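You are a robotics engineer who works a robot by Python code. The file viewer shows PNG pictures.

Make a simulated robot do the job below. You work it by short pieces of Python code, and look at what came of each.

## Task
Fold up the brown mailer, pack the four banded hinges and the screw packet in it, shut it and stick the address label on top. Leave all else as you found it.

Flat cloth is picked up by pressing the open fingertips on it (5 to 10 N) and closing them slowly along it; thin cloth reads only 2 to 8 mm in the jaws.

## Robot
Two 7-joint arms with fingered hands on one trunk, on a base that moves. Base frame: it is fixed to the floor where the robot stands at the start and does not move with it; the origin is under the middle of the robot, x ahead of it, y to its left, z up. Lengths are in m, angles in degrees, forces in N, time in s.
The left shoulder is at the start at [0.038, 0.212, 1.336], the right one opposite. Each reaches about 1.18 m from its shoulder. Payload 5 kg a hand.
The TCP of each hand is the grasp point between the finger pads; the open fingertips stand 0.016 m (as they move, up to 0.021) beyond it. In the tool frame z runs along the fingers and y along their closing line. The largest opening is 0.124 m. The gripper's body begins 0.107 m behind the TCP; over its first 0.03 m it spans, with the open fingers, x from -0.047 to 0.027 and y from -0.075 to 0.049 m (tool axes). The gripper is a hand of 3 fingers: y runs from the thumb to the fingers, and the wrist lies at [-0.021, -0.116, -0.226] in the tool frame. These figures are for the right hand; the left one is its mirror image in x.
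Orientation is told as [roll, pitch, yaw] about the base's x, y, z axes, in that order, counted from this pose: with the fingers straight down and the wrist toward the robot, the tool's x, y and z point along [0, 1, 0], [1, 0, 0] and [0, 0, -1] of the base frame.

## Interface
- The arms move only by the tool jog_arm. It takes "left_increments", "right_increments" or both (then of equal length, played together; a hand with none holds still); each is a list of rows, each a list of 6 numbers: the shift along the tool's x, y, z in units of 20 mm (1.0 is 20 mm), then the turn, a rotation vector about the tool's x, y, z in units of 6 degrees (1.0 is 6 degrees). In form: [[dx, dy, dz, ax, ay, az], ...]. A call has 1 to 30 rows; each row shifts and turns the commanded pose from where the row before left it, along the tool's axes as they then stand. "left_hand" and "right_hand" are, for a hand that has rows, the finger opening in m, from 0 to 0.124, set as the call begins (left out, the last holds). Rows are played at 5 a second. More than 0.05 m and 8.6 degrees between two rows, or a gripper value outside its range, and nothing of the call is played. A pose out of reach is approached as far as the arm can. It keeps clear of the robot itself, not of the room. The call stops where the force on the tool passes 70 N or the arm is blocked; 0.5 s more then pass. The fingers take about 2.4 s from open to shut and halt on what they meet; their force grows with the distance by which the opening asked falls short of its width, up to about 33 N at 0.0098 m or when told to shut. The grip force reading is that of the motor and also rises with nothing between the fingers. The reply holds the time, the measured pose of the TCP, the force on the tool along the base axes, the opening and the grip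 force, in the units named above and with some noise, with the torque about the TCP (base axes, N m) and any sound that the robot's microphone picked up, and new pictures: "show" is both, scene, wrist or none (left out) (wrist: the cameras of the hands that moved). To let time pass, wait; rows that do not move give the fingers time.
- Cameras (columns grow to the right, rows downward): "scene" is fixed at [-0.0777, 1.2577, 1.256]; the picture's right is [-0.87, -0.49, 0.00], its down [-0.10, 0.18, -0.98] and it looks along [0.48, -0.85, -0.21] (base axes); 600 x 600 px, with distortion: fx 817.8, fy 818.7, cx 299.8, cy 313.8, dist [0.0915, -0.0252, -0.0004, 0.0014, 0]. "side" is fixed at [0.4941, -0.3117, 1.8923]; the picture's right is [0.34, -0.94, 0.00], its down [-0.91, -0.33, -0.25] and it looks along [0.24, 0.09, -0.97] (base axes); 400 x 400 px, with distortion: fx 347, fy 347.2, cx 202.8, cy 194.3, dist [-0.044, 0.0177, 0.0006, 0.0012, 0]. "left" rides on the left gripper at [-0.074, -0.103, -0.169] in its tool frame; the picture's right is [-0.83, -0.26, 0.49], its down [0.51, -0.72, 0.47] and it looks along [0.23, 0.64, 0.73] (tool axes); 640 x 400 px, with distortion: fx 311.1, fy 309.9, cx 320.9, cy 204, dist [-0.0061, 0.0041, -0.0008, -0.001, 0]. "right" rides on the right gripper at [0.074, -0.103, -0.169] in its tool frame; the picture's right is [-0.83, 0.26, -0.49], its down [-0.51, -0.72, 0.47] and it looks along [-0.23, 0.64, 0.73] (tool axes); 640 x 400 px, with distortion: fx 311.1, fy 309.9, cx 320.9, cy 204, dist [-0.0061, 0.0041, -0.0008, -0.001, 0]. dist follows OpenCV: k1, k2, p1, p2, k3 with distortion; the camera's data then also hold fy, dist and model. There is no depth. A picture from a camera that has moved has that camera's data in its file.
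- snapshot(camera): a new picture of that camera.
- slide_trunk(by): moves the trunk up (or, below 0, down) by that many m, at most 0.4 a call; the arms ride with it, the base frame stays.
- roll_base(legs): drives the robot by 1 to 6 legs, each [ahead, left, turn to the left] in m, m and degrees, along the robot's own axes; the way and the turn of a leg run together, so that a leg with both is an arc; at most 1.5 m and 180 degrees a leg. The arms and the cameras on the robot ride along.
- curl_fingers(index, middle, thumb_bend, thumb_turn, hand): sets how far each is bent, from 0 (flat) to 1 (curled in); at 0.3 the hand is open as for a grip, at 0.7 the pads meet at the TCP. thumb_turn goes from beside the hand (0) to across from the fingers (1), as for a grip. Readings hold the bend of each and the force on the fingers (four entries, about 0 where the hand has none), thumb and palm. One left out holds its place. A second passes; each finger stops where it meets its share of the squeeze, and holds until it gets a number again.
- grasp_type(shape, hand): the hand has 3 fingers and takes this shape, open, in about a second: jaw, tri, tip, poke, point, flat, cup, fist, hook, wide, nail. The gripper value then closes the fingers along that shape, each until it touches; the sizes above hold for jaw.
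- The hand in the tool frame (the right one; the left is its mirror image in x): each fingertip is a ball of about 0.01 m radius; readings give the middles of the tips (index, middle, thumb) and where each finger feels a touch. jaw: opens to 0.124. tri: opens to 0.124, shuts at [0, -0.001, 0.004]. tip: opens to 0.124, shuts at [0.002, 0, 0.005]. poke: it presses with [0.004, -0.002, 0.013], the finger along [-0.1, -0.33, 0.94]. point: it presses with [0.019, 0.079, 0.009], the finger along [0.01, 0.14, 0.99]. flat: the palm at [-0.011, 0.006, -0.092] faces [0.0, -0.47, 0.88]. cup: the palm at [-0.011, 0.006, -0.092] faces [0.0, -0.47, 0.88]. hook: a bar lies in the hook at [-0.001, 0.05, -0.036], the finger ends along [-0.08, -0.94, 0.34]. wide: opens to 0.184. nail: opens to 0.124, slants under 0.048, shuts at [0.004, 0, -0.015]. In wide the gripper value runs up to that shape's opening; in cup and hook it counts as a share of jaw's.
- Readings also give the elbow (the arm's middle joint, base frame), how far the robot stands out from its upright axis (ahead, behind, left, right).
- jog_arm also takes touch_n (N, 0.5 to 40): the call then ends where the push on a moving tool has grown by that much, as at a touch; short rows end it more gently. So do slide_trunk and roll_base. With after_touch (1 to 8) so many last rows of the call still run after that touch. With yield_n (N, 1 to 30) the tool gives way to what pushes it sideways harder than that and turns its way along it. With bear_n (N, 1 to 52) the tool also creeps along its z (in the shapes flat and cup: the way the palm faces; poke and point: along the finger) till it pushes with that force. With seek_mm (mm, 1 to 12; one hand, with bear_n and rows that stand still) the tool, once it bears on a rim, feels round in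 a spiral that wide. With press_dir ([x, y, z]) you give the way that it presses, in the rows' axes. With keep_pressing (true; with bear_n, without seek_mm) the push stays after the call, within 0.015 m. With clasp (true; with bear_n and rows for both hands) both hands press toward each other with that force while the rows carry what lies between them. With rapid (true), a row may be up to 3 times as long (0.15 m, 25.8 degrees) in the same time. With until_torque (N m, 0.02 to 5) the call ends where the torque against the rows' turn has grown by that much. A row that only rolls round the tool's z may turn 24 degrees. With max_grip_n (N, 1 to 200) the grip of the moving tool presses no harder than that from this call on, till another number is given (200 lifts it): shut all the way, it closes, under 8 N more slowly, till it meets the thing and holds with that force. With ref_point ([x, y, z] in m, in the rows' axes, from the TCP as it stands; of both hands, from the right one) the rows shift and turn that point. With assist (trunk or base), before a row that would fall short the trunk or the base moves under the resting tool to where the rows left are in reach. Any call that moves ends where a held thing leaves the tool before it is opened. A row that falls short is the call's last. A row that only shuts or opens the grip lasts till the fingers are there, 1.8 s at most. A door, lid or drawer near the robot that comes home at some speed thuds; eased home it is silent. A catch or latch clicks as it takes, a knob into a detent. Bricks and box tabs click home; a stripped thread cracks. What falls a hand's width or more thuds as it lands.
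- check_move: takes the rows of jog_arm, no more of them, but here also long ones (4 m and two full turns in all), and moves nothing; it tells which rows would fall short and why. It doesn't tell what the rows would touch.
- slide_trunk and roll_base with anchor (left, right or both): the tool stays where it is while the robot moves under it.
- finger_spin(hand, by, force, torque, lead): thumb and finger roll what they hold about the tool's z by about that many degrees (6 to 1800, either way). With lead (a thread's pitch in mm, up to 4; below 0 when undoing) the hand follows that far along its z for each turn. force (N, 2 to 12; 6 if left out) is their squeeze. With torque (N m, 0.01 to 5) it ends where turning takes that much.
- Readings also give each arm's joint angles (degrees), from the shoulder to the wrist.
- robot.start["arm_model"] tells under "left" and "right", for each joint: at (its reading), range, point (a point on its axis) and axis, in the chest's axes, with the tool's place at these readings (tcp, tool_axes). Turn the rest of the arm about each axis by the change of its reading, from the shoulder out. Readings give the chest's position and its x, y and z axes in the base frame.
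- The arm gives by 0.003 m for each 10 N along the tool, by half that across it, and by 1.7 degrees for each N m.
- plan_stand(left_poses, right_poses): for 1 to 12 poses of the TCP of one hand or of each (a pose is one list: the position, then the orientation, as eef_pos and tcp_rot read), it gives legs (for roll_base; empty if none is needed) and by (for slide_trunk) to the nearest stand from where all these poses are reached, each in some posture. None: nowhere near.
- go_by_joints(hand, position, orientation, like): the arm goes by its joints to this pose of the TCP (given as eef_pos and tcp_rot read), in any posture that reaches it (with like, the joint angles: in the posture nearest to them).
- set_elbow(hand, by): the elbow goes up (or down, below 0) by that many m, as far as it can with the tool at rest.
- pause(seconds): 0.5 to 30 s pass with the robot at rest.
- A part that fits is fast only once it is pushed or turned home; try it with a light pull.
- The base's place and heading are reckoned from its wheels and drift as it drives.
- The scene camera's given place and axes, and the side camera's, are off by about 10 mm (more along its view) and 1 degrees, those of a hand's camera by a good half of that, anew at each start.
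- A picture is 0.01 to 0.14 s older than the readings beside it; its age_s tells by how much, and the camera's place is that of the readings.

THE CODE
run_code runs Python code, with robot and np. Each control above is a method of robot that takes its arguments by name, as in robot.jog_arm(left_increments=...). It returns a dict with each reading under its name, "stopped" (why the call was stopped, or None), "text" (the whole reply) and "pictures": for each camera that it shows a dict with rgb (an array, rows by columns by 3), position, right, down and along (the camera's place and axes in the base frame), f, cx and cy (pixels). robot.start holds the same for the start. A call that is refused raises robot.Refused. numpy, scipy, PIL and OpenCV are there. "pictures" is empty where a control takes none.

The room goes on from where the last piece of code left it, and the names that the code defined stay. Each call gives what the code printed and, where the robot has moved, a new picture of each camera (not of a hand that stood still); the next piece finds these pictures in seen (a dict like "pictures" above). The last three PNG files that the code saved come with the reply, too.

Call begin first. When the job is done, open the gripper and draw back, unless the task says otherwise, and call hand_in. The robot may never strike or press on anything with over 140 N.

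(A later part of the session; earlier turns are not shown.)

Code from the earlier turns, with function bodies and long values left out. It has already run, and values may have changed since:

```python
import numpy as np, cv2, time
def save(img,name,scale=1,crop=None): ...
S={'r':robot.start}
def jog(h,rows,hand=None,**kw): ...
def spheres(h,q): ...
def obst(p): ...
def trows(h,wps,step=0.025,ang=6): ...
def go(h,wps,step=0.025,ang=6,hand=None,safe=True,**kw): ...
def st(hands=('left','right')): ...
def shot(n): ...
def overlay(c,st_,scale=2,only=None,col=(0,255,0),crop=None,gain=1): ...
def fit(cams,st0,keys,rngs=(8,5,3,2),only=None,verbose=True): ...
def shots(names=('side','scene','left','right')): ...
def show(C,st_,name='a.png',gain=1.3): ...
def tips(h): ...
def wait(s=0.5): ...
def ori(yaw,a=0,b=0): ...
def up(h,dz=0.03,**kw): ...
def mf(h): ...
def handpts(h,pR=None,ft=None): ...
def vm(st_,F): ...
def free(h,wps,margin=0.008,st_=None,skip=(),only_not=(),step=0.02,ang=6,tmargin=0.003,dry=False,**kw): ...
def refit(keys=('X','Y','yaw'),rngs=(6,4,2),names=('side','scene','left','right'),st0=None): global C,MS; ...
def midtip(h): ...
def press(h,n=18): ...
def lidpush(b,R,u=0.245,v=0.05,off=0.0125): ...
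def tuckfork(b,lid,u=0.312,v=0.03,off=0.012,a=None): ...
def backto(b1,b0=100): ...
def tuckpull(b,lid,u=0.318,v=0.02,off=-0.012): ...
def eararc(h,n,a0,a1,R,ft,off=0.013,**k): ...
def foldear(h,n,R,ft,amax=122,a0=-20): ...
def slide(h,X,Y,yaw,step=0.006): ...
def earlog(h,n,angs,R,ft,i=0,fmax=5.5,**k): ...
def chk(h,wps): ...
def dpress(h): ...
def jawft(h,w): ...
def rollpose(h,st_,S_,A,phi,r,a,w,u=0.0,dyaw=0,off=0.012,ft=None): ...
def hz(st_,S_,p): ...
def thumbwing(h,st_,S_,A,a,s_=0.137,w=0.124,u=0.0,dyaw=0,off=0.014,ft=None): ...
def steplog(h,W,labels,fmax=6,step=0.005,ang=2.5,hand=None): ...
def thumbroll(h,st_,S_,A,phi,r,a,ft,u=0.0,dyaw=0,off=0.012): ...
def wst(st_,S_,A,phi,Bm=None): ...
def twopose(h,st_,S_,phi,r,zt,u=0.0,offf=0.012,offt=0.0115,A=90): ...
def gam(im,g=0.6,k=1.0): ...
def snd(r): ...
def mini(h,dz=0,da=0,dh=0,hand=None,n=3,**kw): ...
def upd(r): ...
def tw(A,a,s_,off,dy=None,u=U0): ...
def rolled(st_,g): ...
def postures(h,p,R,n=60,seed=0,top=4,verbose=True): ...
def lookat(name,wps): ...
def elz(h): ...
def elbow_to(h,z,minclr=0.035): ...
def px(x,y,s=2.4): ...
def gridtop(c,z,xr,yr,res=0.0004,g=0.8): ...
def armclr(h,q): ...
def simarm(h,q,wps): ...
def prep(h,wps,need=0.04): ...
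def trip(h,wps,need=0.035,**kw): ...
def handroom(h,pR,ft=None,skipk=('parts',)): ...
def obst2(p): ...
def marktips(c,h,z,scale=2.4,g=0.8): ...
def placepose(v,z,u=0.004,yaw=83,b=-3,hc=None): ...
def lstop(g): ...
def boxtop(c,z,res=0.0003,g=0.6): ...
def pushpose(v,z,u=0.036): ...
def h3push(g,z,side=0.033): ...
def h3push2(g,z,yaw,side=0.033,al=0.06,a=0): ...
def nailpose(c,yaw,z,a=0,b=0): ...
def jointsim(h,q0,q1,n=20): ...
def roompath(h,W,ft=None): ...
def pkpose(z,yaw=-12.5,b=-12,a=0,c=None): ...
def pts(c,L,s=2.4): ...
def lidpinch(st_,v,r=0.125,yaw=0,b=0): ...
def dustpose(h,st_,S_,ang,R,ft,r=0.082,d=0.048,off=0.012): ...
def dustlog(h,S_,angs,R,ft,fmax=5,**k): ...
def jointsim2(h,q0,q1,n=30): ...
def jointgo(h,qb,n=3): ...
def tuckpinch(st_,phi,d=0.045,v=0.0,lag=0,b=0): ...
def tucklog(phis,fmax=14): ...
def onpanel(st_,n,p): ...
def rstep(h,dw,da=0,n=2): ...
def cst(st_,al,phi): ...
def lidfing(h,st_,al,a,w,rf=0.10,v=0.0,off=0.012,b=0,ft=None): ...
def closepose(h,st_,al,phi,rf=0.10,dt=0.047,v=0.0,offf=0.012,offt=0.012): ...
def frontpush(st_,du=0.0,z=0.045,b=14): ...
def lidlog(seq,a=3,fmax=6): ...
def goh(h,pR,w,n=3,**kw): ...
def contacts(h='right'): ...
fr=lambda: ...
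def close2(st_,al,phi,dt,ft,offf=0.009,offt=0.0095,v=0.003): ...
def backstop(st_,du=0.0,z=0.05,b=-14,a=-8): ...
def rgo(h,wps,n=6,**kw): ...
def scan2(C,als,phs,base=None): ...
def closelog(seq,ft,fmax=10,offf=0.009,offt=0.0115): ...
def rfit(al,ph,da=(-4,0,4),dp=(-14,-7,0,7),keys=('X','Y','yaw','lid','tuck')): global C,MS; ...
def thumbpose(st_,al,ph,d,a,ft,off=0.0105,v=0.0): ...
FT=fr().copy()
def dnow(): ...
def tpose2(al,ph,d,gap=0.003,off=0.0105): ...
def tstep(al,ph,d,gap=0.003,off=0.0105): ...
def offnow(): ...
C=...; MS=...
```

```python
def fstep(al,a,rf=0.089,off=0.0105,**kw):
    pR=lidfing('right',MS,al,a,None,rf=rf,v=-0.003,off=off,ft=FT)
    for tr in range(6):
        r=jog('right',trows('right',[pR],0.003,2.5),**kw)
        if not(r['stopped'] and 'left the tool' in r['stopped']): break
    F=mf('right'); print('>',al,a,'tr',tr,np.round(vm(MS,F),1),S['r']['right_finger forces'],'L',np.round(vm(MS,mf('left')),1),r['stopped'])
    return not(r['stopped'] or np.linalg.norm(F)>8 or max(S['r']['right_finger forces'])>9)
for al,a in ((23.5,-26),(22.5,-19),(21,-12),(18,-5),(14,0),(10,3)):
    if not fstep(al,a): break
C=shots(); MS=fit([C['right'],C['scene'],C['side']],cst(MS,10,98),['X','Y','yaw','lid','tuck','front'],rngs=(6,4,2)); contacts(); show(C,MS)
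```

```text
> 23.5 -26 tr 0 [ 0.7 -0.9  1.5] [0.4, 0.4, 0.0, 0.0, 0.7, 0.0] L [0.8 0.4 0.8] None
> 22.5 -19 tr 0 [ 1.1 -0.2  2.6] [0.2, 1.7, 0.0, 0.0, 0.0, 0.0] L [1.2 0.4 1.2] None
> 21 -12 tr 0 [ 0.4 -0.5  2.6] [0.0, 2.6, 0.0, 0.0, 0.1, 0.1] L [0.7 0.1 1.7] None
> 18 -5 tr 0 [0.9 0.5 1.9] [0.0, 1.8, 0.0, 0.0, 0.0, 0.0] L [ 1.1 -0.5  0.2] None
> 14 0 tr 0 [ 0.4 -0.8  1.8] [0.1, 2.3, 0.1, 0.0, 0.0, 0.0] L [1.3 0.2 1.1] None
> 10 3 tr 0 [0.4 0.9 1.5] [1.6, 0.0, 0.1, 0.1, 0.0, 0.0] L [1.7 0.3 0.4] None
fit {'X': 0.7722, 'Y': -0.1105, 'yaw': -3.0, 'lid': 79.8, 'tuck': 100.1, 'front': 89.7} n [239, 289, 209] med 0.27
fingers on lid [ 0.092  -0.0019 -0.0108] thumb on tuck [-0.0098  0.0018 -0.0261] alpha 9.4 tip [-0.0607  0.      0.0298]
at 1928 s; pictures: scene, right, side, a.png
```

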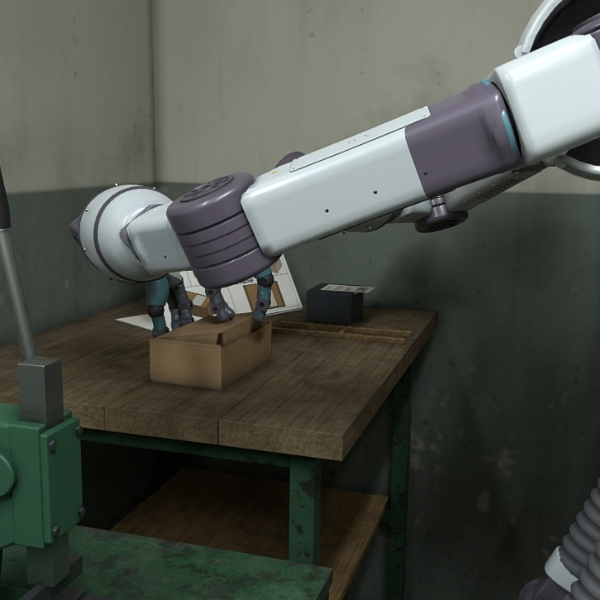

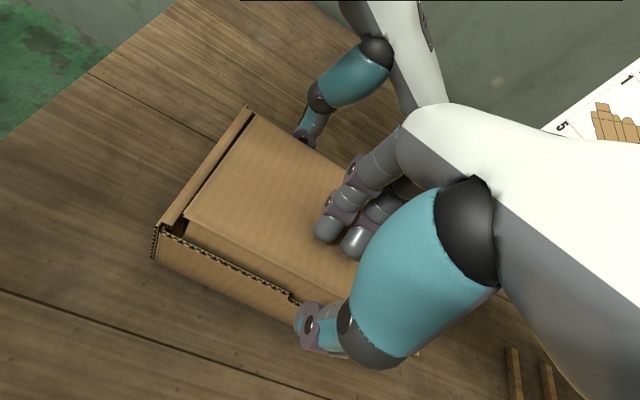

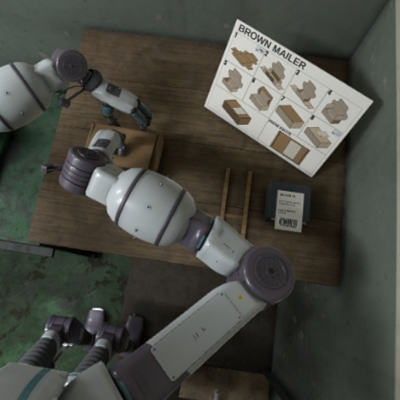

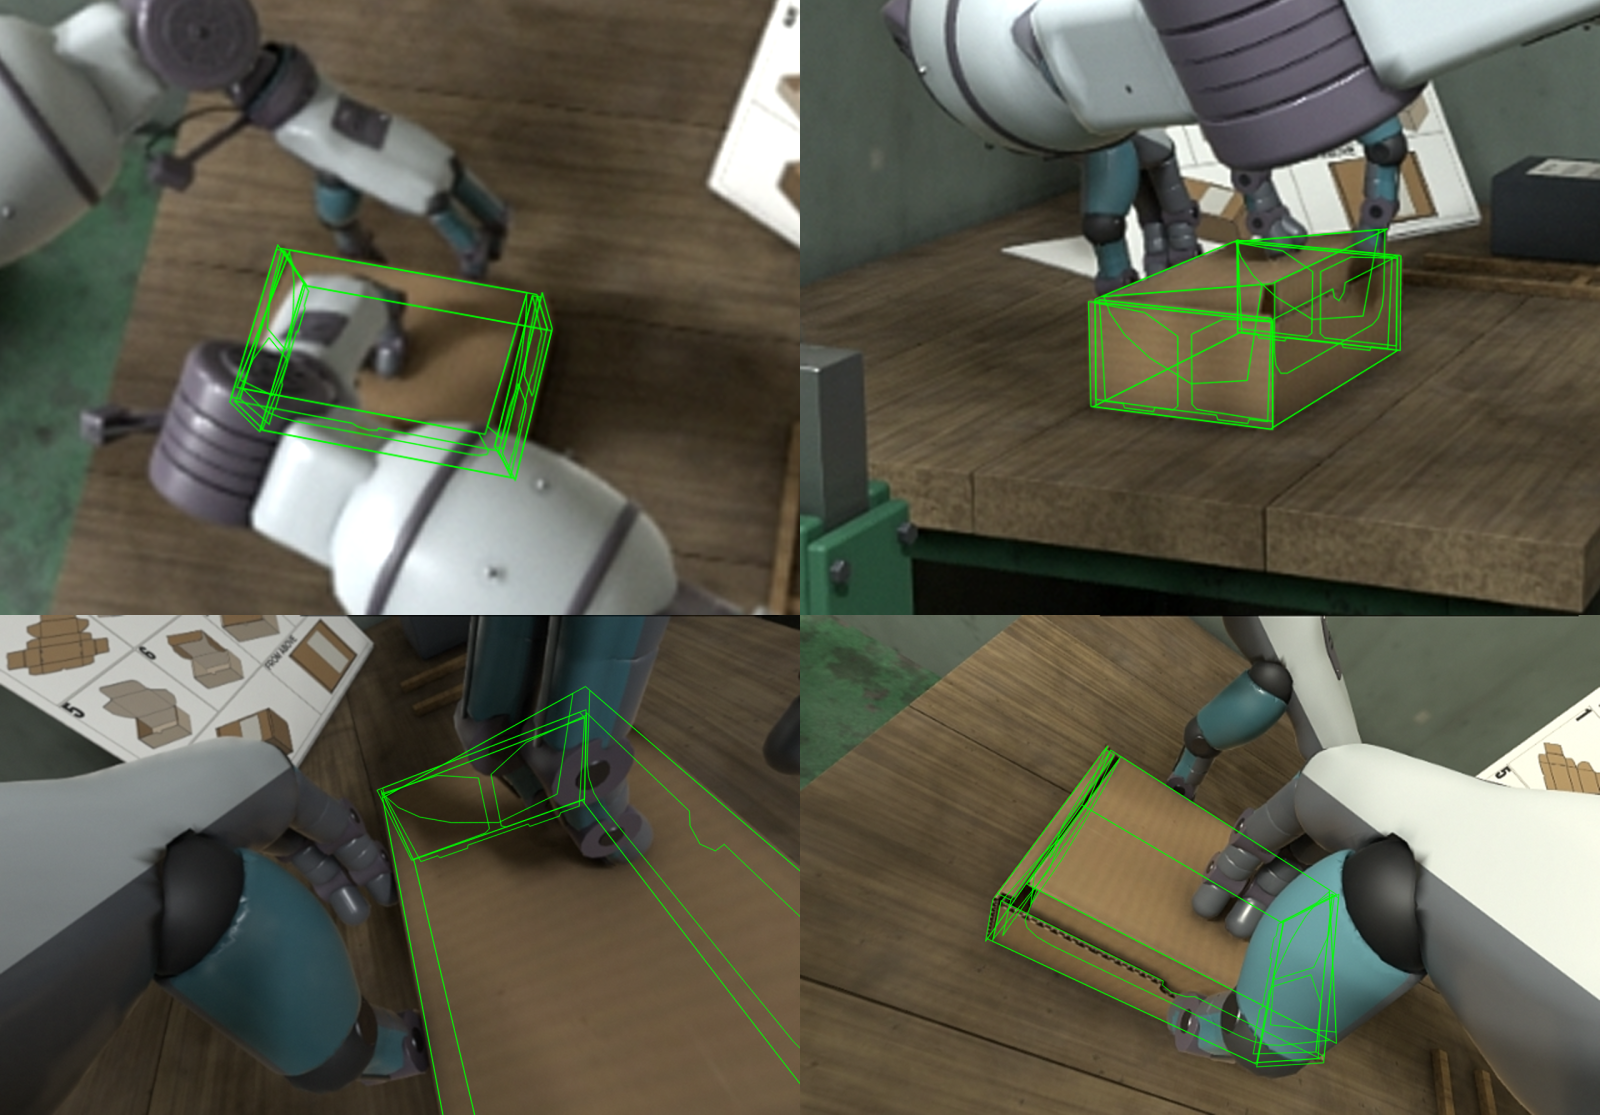

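```python
import inspect
for al in (7,4.5,2.5):
    if not fstep(al,3): break
wait(1.0); print(mf('right'),mf('left'),S['r']['right_finger forces'], tips('right'))
C=shots()
import glob
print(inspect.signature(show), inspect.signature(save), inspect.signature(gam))
```

```text
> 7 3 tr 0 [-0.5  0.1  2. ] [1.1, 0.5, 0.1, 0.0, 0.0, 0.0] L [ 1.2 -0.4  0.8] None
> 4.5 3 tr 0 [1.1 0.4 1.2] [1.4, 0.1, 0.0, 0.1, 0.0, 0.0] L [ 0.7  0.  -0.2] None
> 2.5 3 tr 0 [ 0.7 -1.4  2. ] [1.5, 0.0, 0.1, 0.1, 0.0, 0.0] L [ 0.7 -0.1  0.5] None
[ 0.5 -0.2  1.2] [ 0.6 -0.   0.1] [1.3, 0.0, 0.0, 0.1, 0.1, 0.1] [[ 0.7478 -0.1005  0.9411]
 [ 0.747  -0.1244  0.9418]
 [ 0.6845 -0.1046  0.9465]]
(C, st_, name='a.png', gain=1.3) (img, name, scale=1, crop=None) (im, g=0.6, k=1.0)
at 1931 s; pictures: scene, right, side
```

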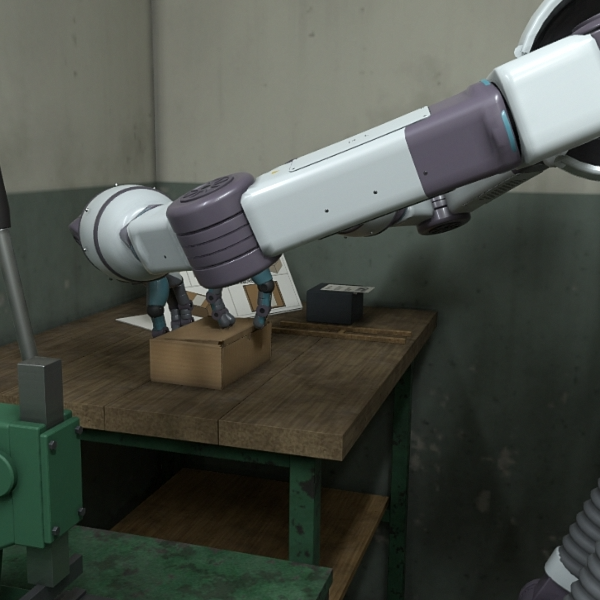

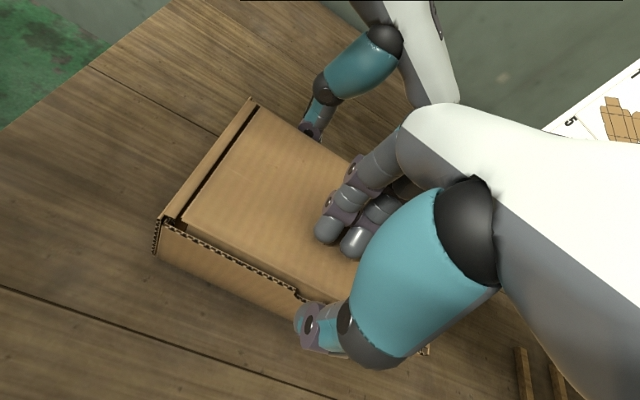

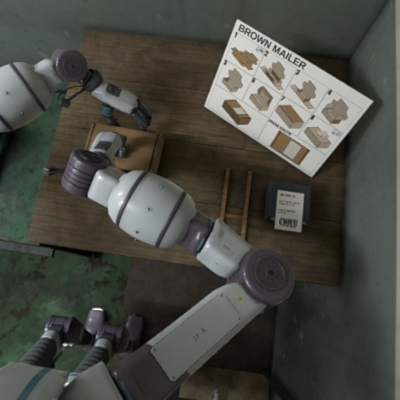

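```python
for al in (1,0,-1,-2):
    if not fstep(al,3): break
    if np.linalg.norm(mf('right'))>5: break
wait(1.0); print(mf('right'),mf('left'),S['r']['right_finger forces'], tips('right'))
C=shots()
save(gam(C['right']['rgb']),'a.png',2,(100,50,500,350))
```

```text
> 1 3 tr 0 [ 0.5 -0.9  0.7] [1.6, 0.0, 0.1, 0.1, 0.0, 0.1] L [1.4 0.2 0.6] None
> 0 3 tr 0 [-0.8 -0.3  6.5] [5.2, 0.2, 0.1, 0.0, 0.0, 0.0] L [ 1.   0.1 -0.4] None
[-1.2 -0.8  4.6] [ 1.3 -0.   0.2] [4.0, 0.0, 0.0, 0.0, 0.0, 0.1] [[ 0.7478 -0.0985  0.9372]
 [ 0.747  -0.1236  0.9368]
 [ 0.684  -0.1043  0.9418]]
at 1934 s; pictures: scene, right, side, a.png
```

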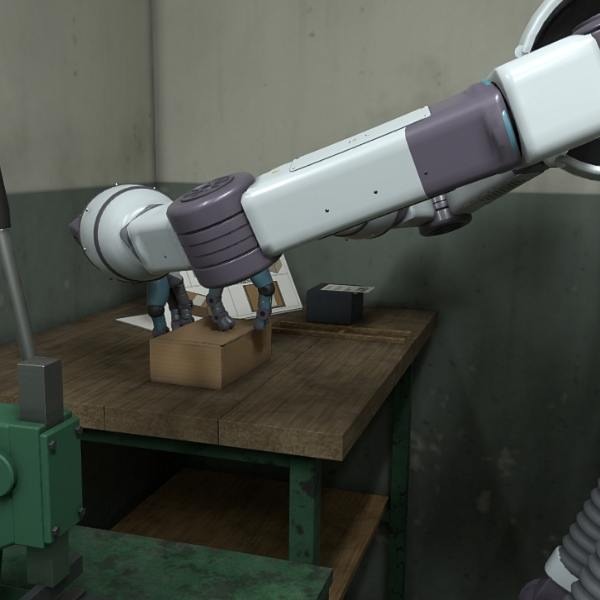

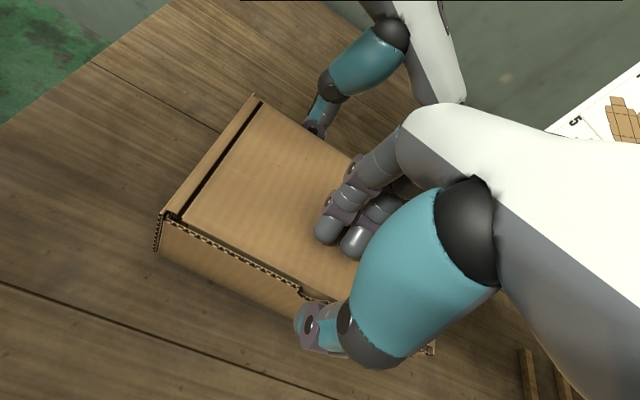

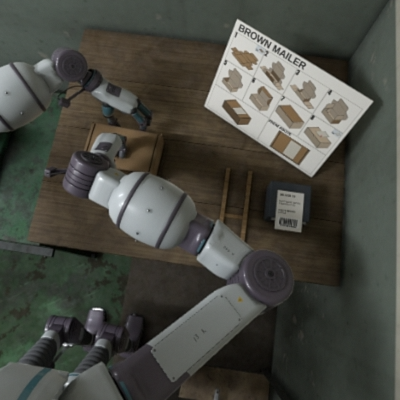

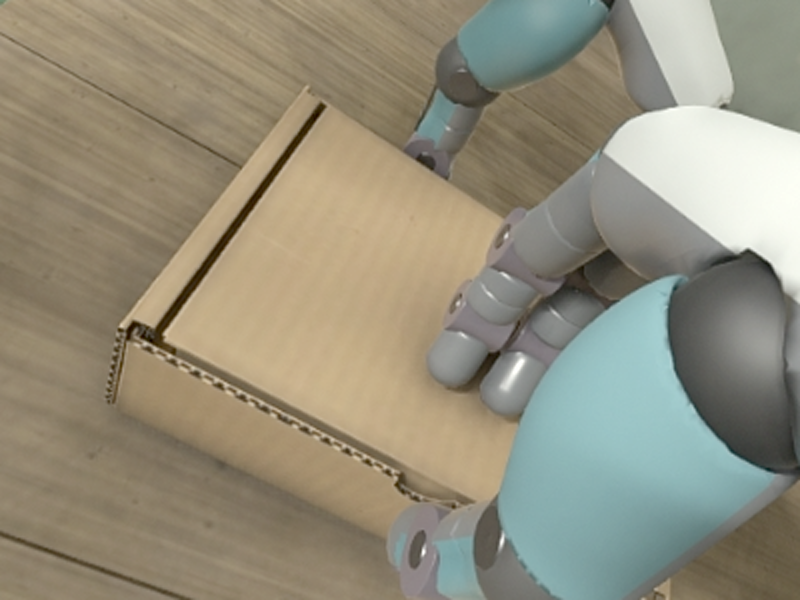

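```python
fstep(-0.5,3)
upd(robot.pause(seconds=20)); print(mf('right'),S['r']['right_finger forces'], tips('right'))
c0=shot('right')
for al in (1,2.5,5,9):
    fstep(al,3)
wait(2)
C=shots()
save(gam(C['right']['rgb']),'a.png',2,(100,50,500,350))
save(gam(C['scene']['rgb']),'b.png',4,(120,290,320,420))
```

```text
> -0.5 3 tr 0 [-1.  -0.3  5.4] [5.7, 0.0, 0.1, 0.0, 0.1, 0.0] L [ 1.1 -0.  -0.9] None
[-0.6  0.2  4.6] [3.4, 0.0, 0.0, 0.0, 0.0, 0.0] [[ 0.7484 -0.0998  0.9362]
 [ 0.7473 -0.1238  0.9363]
 [ 0.6844 -0.1045  0.9415]]
> 1 3 tr 0 [0.3 0.5 0.2] [0.3, 0.0, 0.0, 0.1, 0.0, 0.1] L [0.7 0.5 0.2] None
> 2.5 3 tr 0 [-0.2 -0.9 -0.2] [0.0, 0.0, 0.0, 0.1, 0.0, 0.0] L [ 0.3 -0.2 -0.1] None
> 5 3 tr 0 [-0.1  0.2 -0.6] [0.0, 0.0, 0.1, 0.0, 0.1, 0.0] L [0.1 0.7 0.6] None
> 9 3 tr 0 [-0.1  0.1  0.2] [0.0, 0.1, 0.0, 0.1, 0.0, 0.0] L [ 1.2 -0.   1.4] None
at 1959 s; pictures: scene, right, side, a.png, b.png
```

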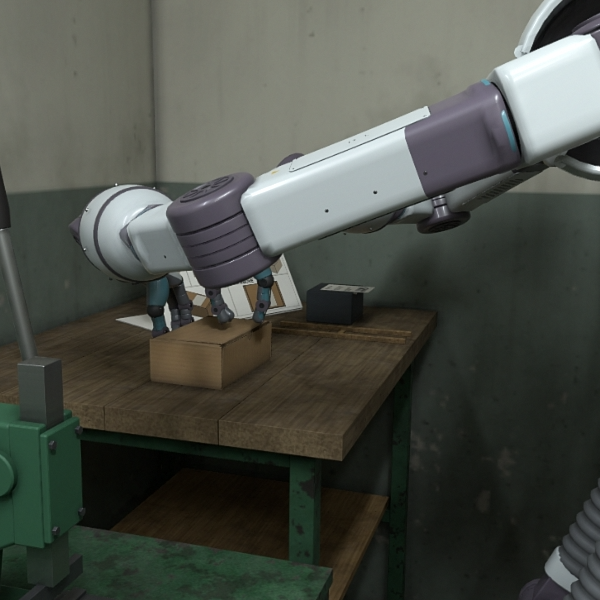

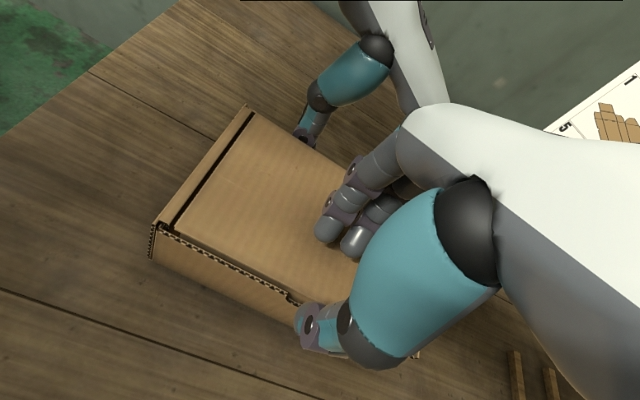

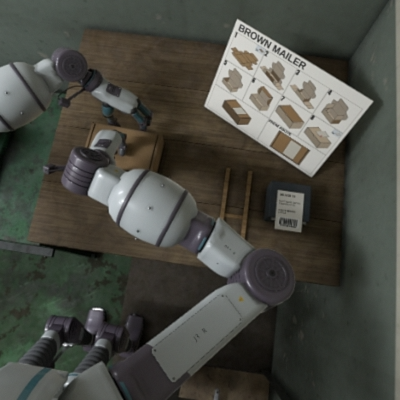

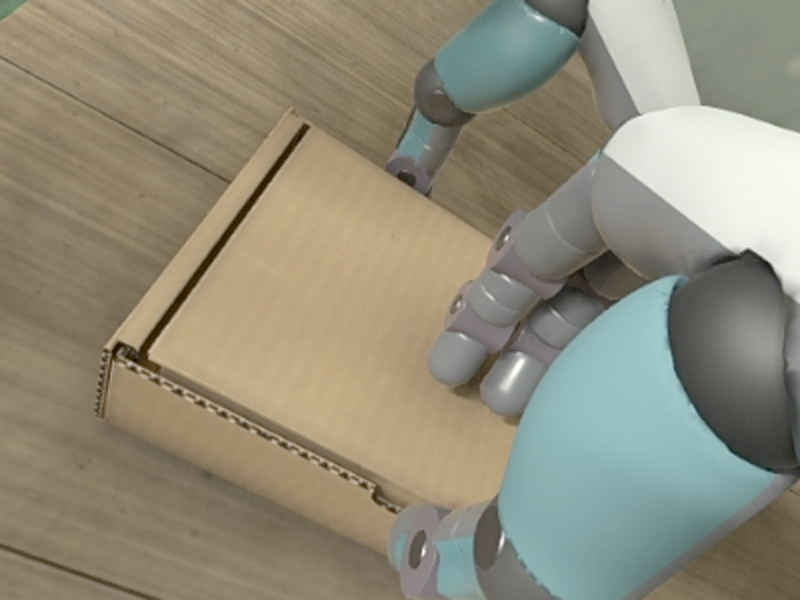

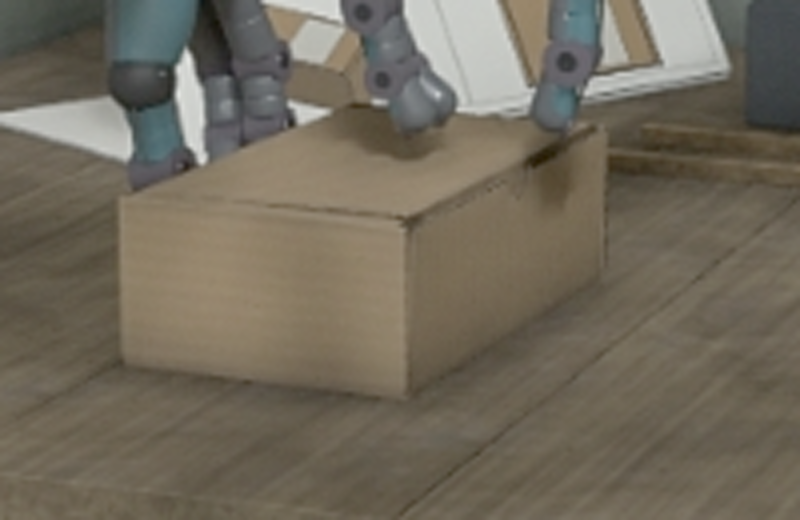

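```python
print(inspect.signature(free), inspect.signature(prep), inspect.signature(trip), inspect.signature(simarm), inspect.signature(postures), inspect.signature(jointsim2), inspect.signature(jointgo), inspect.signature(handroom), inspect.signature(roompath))
r=go('left',[backstop(MS,0.012,0.05,-12,-4)],step=0.005); print(r['stopped'],mf('left'))
r=go('left',[backstop(MS,0.03,0.11,-12,-4)],step=0.01); print(r['stopped'],mf('left'))
r=up('right',0.04); print(r['stopped'])
st()
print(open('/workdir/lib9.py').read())
```

```text
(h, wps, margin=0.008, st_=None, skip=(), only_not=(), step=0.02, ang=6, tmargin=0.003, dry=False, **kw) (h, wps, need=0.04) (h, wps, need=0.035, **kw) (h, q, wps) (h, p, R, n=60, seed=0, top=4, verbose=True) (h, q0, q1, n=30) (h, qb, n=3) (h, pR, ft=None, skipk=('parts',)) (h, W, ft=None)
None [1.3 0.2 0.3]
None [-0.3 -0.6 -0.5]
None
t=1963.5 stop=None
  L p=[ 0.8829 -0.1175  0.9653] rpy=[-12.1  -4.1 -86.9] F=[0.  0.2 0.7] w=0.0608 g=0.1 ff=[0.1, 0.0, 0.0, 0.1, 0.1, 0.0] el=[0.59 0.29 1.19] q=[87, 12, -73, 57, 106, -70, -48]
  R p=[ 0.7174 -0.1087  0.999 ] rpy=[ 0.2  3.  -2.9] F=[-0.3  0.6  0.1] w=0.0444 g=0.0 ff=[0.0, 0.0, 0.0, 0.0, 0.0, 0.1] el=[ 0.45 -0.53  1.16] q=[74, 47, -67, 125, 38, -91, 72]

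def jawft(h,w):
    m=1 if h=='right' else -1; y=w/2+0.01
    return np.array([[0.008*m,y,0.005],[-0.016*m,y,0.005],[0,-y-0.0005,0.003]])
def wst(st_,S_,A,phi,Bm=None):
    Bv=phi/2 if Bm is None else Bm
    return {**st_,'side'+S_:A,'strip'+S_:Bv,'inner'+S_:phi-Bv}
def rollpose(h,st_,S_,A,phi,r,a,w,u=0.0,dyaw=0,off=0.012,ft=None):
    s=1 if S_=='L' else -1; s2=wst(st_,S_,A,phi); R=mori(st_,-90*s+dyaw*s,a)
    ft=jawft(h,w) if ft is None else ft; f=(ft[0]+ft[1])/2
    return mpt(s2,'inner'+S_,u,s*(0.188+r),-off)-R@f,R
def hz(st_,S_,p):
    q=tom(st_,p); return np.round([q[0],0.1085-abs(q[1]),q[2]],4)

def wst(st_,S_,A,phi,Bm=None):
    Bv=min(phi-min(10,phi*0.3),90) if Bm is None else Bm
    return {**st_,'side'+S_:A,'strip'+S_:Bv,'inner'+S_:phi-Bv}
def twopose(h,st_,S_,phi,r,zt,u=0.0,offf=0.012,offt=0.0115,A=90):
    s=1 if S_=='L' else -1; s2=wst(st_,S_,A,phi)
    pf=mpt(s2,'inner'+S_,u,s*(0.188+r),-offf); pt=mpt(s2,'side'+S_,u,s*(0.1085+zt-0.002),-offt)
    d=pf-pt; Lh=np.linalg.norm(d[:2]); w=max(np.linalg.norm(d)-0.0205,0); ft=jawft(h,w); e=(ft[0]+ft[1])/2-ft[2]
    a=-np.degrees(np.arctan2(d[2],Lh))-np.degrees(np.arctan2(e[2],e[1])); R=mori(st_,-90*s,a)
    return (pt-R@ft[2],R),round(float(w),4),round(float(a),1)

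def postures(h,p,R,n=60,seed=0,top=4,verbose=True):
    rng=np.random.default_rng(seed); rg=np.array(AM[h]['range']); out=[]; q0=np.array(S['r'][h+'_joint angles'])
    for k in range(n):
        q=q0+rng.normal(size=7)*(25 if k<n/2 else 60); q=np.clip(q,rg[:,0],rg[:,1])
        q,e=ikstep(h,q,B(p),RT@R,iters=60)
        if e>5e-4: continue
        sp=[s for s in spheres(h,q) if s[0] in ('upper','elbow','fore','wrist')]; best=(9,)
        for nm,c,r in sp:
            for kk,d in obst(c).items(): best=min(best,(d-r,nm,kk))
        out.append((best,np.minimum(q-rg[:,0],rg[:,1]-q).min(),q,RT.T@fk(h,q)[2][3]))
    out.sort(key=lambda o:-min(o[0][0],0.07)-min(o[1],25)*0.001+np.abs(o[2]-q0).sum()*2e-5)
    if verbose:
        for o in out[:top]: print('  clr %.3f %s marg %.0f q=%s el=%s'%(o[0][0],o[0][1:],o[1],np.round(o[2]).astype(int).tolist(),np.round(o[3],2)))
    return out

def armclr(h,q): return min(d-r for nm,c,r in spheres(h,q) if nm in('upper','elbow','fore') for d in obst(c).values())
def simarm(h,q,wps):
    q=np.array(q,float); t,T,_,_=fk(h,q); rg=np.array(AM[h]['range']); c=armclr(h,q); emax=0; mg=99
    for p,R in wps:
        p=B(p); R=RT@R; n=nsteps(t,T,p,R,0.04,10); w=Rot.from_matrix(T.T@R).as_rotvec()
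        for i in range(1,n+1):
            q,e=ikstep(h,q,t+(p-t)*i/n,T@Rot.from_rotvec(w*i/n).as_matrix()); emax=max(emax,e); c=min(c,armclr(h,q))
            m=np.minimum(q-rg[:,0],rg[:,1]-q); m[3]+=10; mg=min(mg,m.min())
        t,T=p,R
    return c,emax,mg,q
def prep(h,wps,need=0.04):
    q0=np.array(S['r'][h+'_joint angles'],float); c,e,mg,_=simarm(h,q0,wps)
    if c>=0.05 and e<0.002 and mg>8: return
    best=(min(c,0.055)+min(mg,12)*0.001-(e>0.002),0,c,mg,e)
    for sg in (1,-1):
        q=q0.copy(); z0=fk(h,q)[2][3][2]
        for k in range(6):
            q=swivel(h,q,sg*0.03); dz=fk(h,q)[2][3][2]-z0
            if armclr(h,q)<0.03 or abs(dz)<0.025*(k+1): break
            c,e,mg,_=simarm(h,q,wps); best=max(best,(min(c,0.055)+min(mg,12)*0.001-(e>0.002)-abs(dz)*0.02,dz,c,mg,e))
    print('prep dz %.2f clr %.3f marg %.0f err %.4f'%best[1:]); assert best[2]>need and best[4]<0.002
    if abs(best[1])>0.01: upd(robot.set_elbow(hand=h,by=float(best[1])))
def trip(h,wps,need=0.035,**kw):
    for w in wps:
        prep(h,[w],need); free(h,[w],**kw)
at 1964 s; pictures: scene, right, left, side
```

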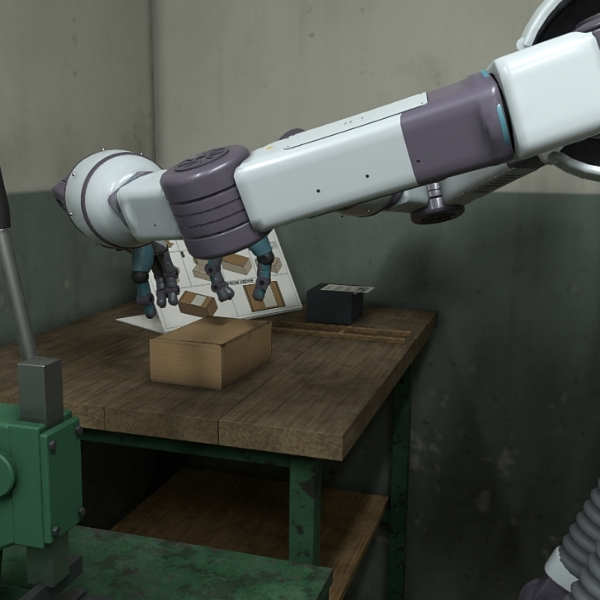

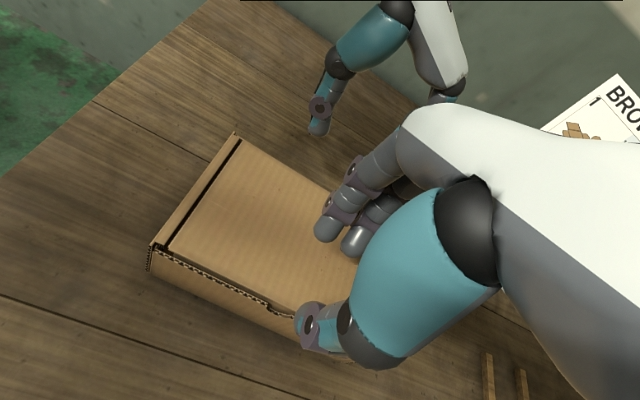

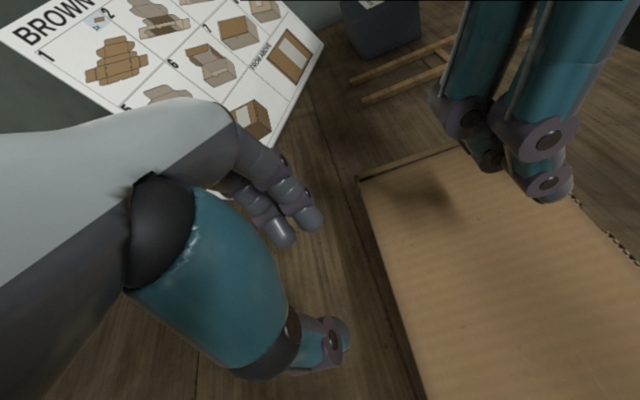

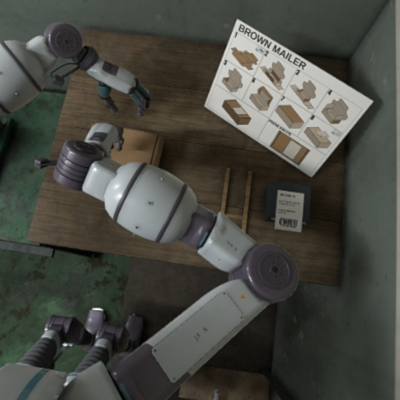

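```python
MS.update(lid=89.5,back=90.5,tuck=90)
V=np.array
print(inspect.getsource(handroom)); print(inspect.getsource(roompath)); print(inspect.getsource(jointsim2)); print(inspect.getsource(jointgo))
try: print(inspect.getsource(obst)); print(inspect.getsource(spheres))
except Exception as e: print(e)
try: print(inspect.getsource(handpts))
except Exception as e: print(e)
trip('right',[(V([0.72,-0.30,1.06]),ori(0,0,0))])
free('left',[(V([0.865,-0.05,0.99]),ori(-68,-3,-8)),(V([0.81,0.04,1.0]),ori(-52,-3,-3)),(V([0.755,0.12,1.0]),ori(-48,-5,0))])
st()
```

```text
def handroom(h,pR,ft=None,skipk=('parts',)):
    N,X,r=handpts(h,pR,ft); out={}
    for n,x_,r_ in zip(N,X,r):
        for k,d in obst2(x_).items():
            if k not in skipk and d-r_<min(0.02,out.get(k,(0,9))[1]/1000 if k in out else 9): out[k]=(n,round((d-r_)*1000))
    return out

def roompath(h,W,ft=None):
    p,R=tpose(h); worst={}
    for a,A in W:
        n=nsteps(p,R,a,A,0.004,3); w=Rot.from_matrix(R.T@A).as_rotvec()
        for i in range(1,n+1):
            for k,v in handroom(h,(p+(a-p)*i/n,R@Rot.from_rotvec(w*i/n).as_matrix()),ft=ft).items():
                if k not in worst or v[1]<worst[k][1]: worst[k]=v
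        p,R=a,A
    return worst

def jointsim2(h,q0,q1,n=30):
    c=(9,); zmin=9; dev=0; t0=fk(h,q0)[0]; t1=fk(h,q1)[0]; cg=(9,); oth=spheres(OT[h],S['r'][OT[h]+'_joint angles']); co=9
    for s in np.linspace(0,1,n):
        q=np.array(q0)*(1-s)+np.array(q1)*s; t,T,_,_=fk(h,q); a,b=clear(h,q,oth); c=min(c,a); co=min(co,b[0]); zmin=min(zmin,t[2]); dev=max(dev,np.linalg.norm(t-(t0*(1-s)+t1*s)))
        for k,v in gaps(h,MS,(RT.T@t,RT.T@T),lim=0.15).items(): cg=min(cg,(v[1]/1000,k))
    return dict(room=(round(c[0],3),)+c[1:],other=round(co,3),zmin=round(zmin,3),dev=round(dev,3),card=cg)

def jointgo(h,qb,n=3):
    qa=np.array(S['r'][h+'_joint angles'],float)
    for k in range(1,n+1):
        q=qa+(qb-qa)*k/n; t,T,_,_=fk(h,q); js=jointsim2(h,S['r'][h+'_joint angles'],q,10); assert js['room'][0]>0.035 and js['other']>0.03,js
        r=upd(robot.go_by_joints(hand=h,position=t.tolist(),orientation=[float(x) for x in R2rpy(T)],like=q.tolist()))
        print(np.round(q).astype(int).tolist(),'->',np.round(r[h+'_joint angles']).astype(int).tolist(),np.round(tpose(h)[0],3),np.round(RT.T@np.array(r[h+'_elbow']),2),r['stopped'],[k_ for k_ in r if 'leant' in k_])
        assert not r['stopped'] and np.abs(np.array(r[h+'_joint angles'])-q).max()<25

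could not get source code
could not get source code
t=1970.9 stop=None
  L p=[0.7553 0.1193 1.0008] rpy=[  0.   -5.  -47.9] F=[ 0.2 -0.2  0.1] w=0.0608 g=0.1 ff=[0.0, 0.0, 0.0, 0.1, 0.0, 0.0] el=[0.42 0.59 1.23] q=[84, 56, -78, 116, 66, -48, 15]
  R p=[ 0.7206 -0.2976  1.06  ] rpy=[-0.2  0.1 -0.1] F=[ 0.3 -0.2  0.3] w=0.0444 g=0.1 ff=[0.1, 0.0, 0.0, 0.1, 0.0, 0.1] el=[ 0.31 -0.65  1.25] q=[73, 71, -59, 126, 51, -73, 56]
at 1971 s; pictures: scene, right, left, side
```

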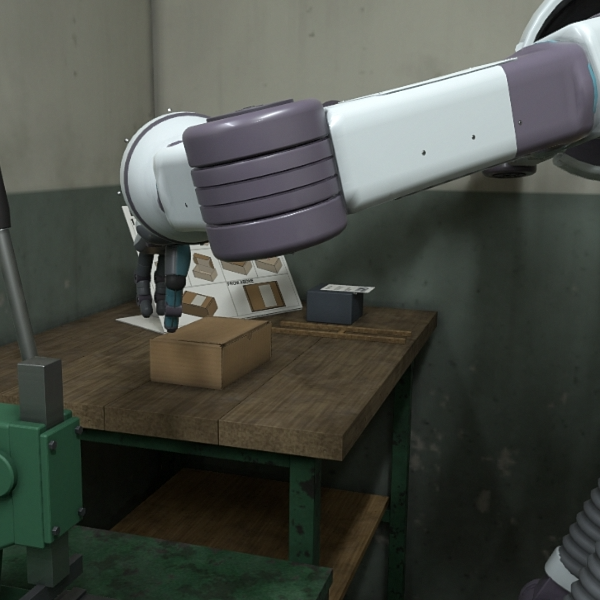

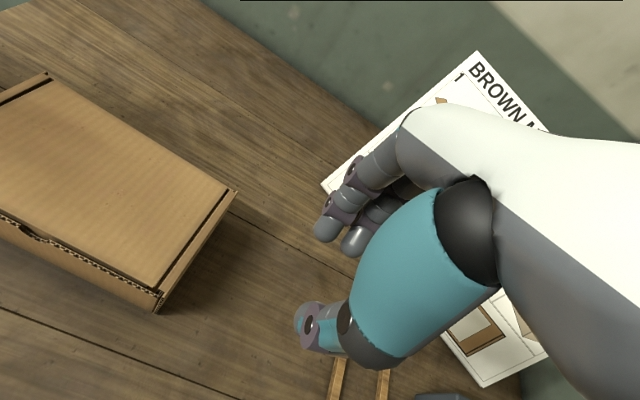

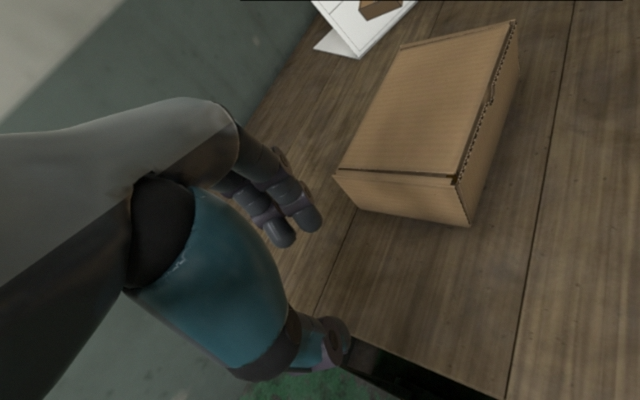

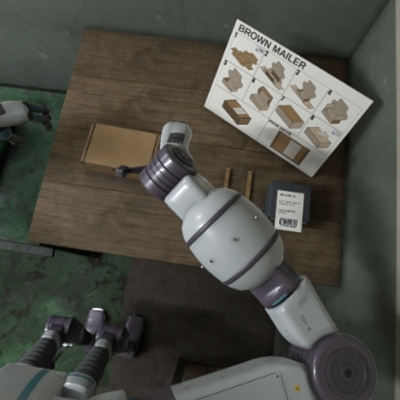

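```python
import subprocess
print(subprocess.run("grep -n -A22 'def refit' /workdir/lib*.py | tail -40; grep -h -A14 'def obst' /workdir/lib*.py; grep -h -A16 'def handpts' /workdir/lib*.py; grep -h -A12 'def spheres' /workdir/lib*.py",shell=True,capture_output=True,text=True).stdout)
C=shots()
save(gam(C['left']['rgb']),'a.png',4,(320,10,540,240))
save(gam(C['right']['rgb']),'b.png',3,(0,50,280,330))
```

```text
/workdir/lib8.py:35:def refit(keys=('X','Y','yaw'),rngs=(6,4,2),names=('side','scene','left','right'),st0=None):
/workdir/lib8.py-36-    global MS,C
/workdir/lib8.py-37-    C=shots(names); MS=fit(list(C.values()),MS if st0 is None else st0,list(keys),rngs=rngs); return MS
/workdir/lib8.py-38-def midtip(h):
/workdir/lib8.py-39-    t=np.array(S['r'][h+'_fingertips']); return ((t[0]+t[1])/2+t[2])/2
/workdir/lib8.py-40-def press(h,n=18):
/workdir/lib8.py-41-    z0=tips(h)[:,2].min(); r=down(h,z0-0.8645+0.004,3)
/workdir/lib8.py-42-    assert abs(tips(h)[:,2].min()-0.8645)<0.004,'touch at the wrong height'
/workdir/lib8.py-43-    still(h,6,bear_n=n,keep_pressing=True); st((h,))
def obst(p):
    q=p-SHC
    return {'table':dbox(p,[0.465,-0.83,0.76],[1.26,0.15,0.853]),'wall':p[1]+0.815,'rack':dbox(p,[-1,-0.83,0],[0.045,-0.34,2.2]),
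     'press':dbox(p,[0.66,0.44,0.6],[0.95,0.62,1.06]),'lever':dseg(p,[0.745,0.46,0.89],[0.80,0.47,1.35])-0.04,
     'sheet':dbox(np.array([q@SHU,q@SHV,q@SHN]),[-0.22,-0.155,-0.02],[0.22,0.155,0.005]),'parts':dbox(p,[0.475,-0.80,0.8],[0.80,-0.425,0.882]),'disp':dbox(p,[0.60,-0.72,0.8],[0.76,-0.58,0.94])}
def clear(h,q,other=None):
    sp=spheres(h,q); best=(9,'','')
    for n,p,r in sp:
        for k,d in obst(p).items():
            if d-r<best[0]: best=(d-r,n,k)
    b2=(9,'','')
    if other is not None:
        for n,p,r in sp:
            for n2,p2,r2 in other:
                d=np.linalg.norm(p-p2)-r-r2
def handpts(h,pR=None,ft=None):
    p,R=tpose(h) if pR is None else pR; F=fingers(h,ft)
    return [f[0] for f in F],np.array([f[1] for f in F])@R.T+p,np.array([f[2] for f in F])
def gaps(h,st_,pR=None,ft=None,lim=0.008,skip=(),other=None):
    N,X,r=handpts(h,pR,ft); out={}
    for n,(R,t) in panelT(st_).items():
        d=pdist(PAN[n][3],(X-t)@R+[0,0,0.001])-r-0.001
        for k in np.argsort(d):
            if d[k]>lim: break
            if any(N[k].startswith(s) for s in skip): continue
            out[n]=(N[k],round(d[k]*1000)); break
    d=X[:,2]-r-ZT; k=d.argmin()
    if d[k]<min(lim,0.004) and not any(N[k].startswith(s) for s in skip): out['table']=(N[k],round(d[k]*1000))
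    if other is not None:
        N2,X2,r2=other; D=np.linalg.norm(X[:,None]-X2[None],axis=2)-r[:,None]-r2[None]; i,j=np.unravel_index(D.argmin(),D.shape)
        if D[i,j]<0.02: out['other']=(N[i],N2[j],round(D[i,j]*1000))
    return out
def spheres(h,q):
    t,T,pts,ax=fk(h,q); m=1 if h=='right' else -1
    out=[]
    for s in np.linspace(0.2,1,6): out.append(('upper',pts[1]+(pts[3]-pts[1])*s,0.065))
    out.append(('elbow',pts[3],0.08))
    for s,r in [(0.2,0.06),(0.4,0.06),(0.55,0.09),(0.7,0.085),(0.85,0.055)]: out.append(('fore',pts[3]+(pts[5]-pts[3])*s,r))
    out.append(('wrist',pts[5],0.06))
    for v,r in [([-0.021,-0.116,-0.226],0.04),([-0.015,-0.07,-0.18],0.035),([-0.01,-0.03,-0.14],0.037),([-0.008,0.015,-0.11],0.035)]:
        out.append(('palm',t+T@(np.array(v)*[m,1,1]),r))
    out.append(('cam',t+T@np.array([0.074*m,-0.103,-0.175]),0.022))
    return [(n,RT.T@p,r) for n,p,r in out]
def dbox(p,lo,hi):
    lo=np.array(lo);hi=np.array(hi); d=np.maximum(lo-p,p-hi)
at 1971 s; pictures: a.png, b.png
```

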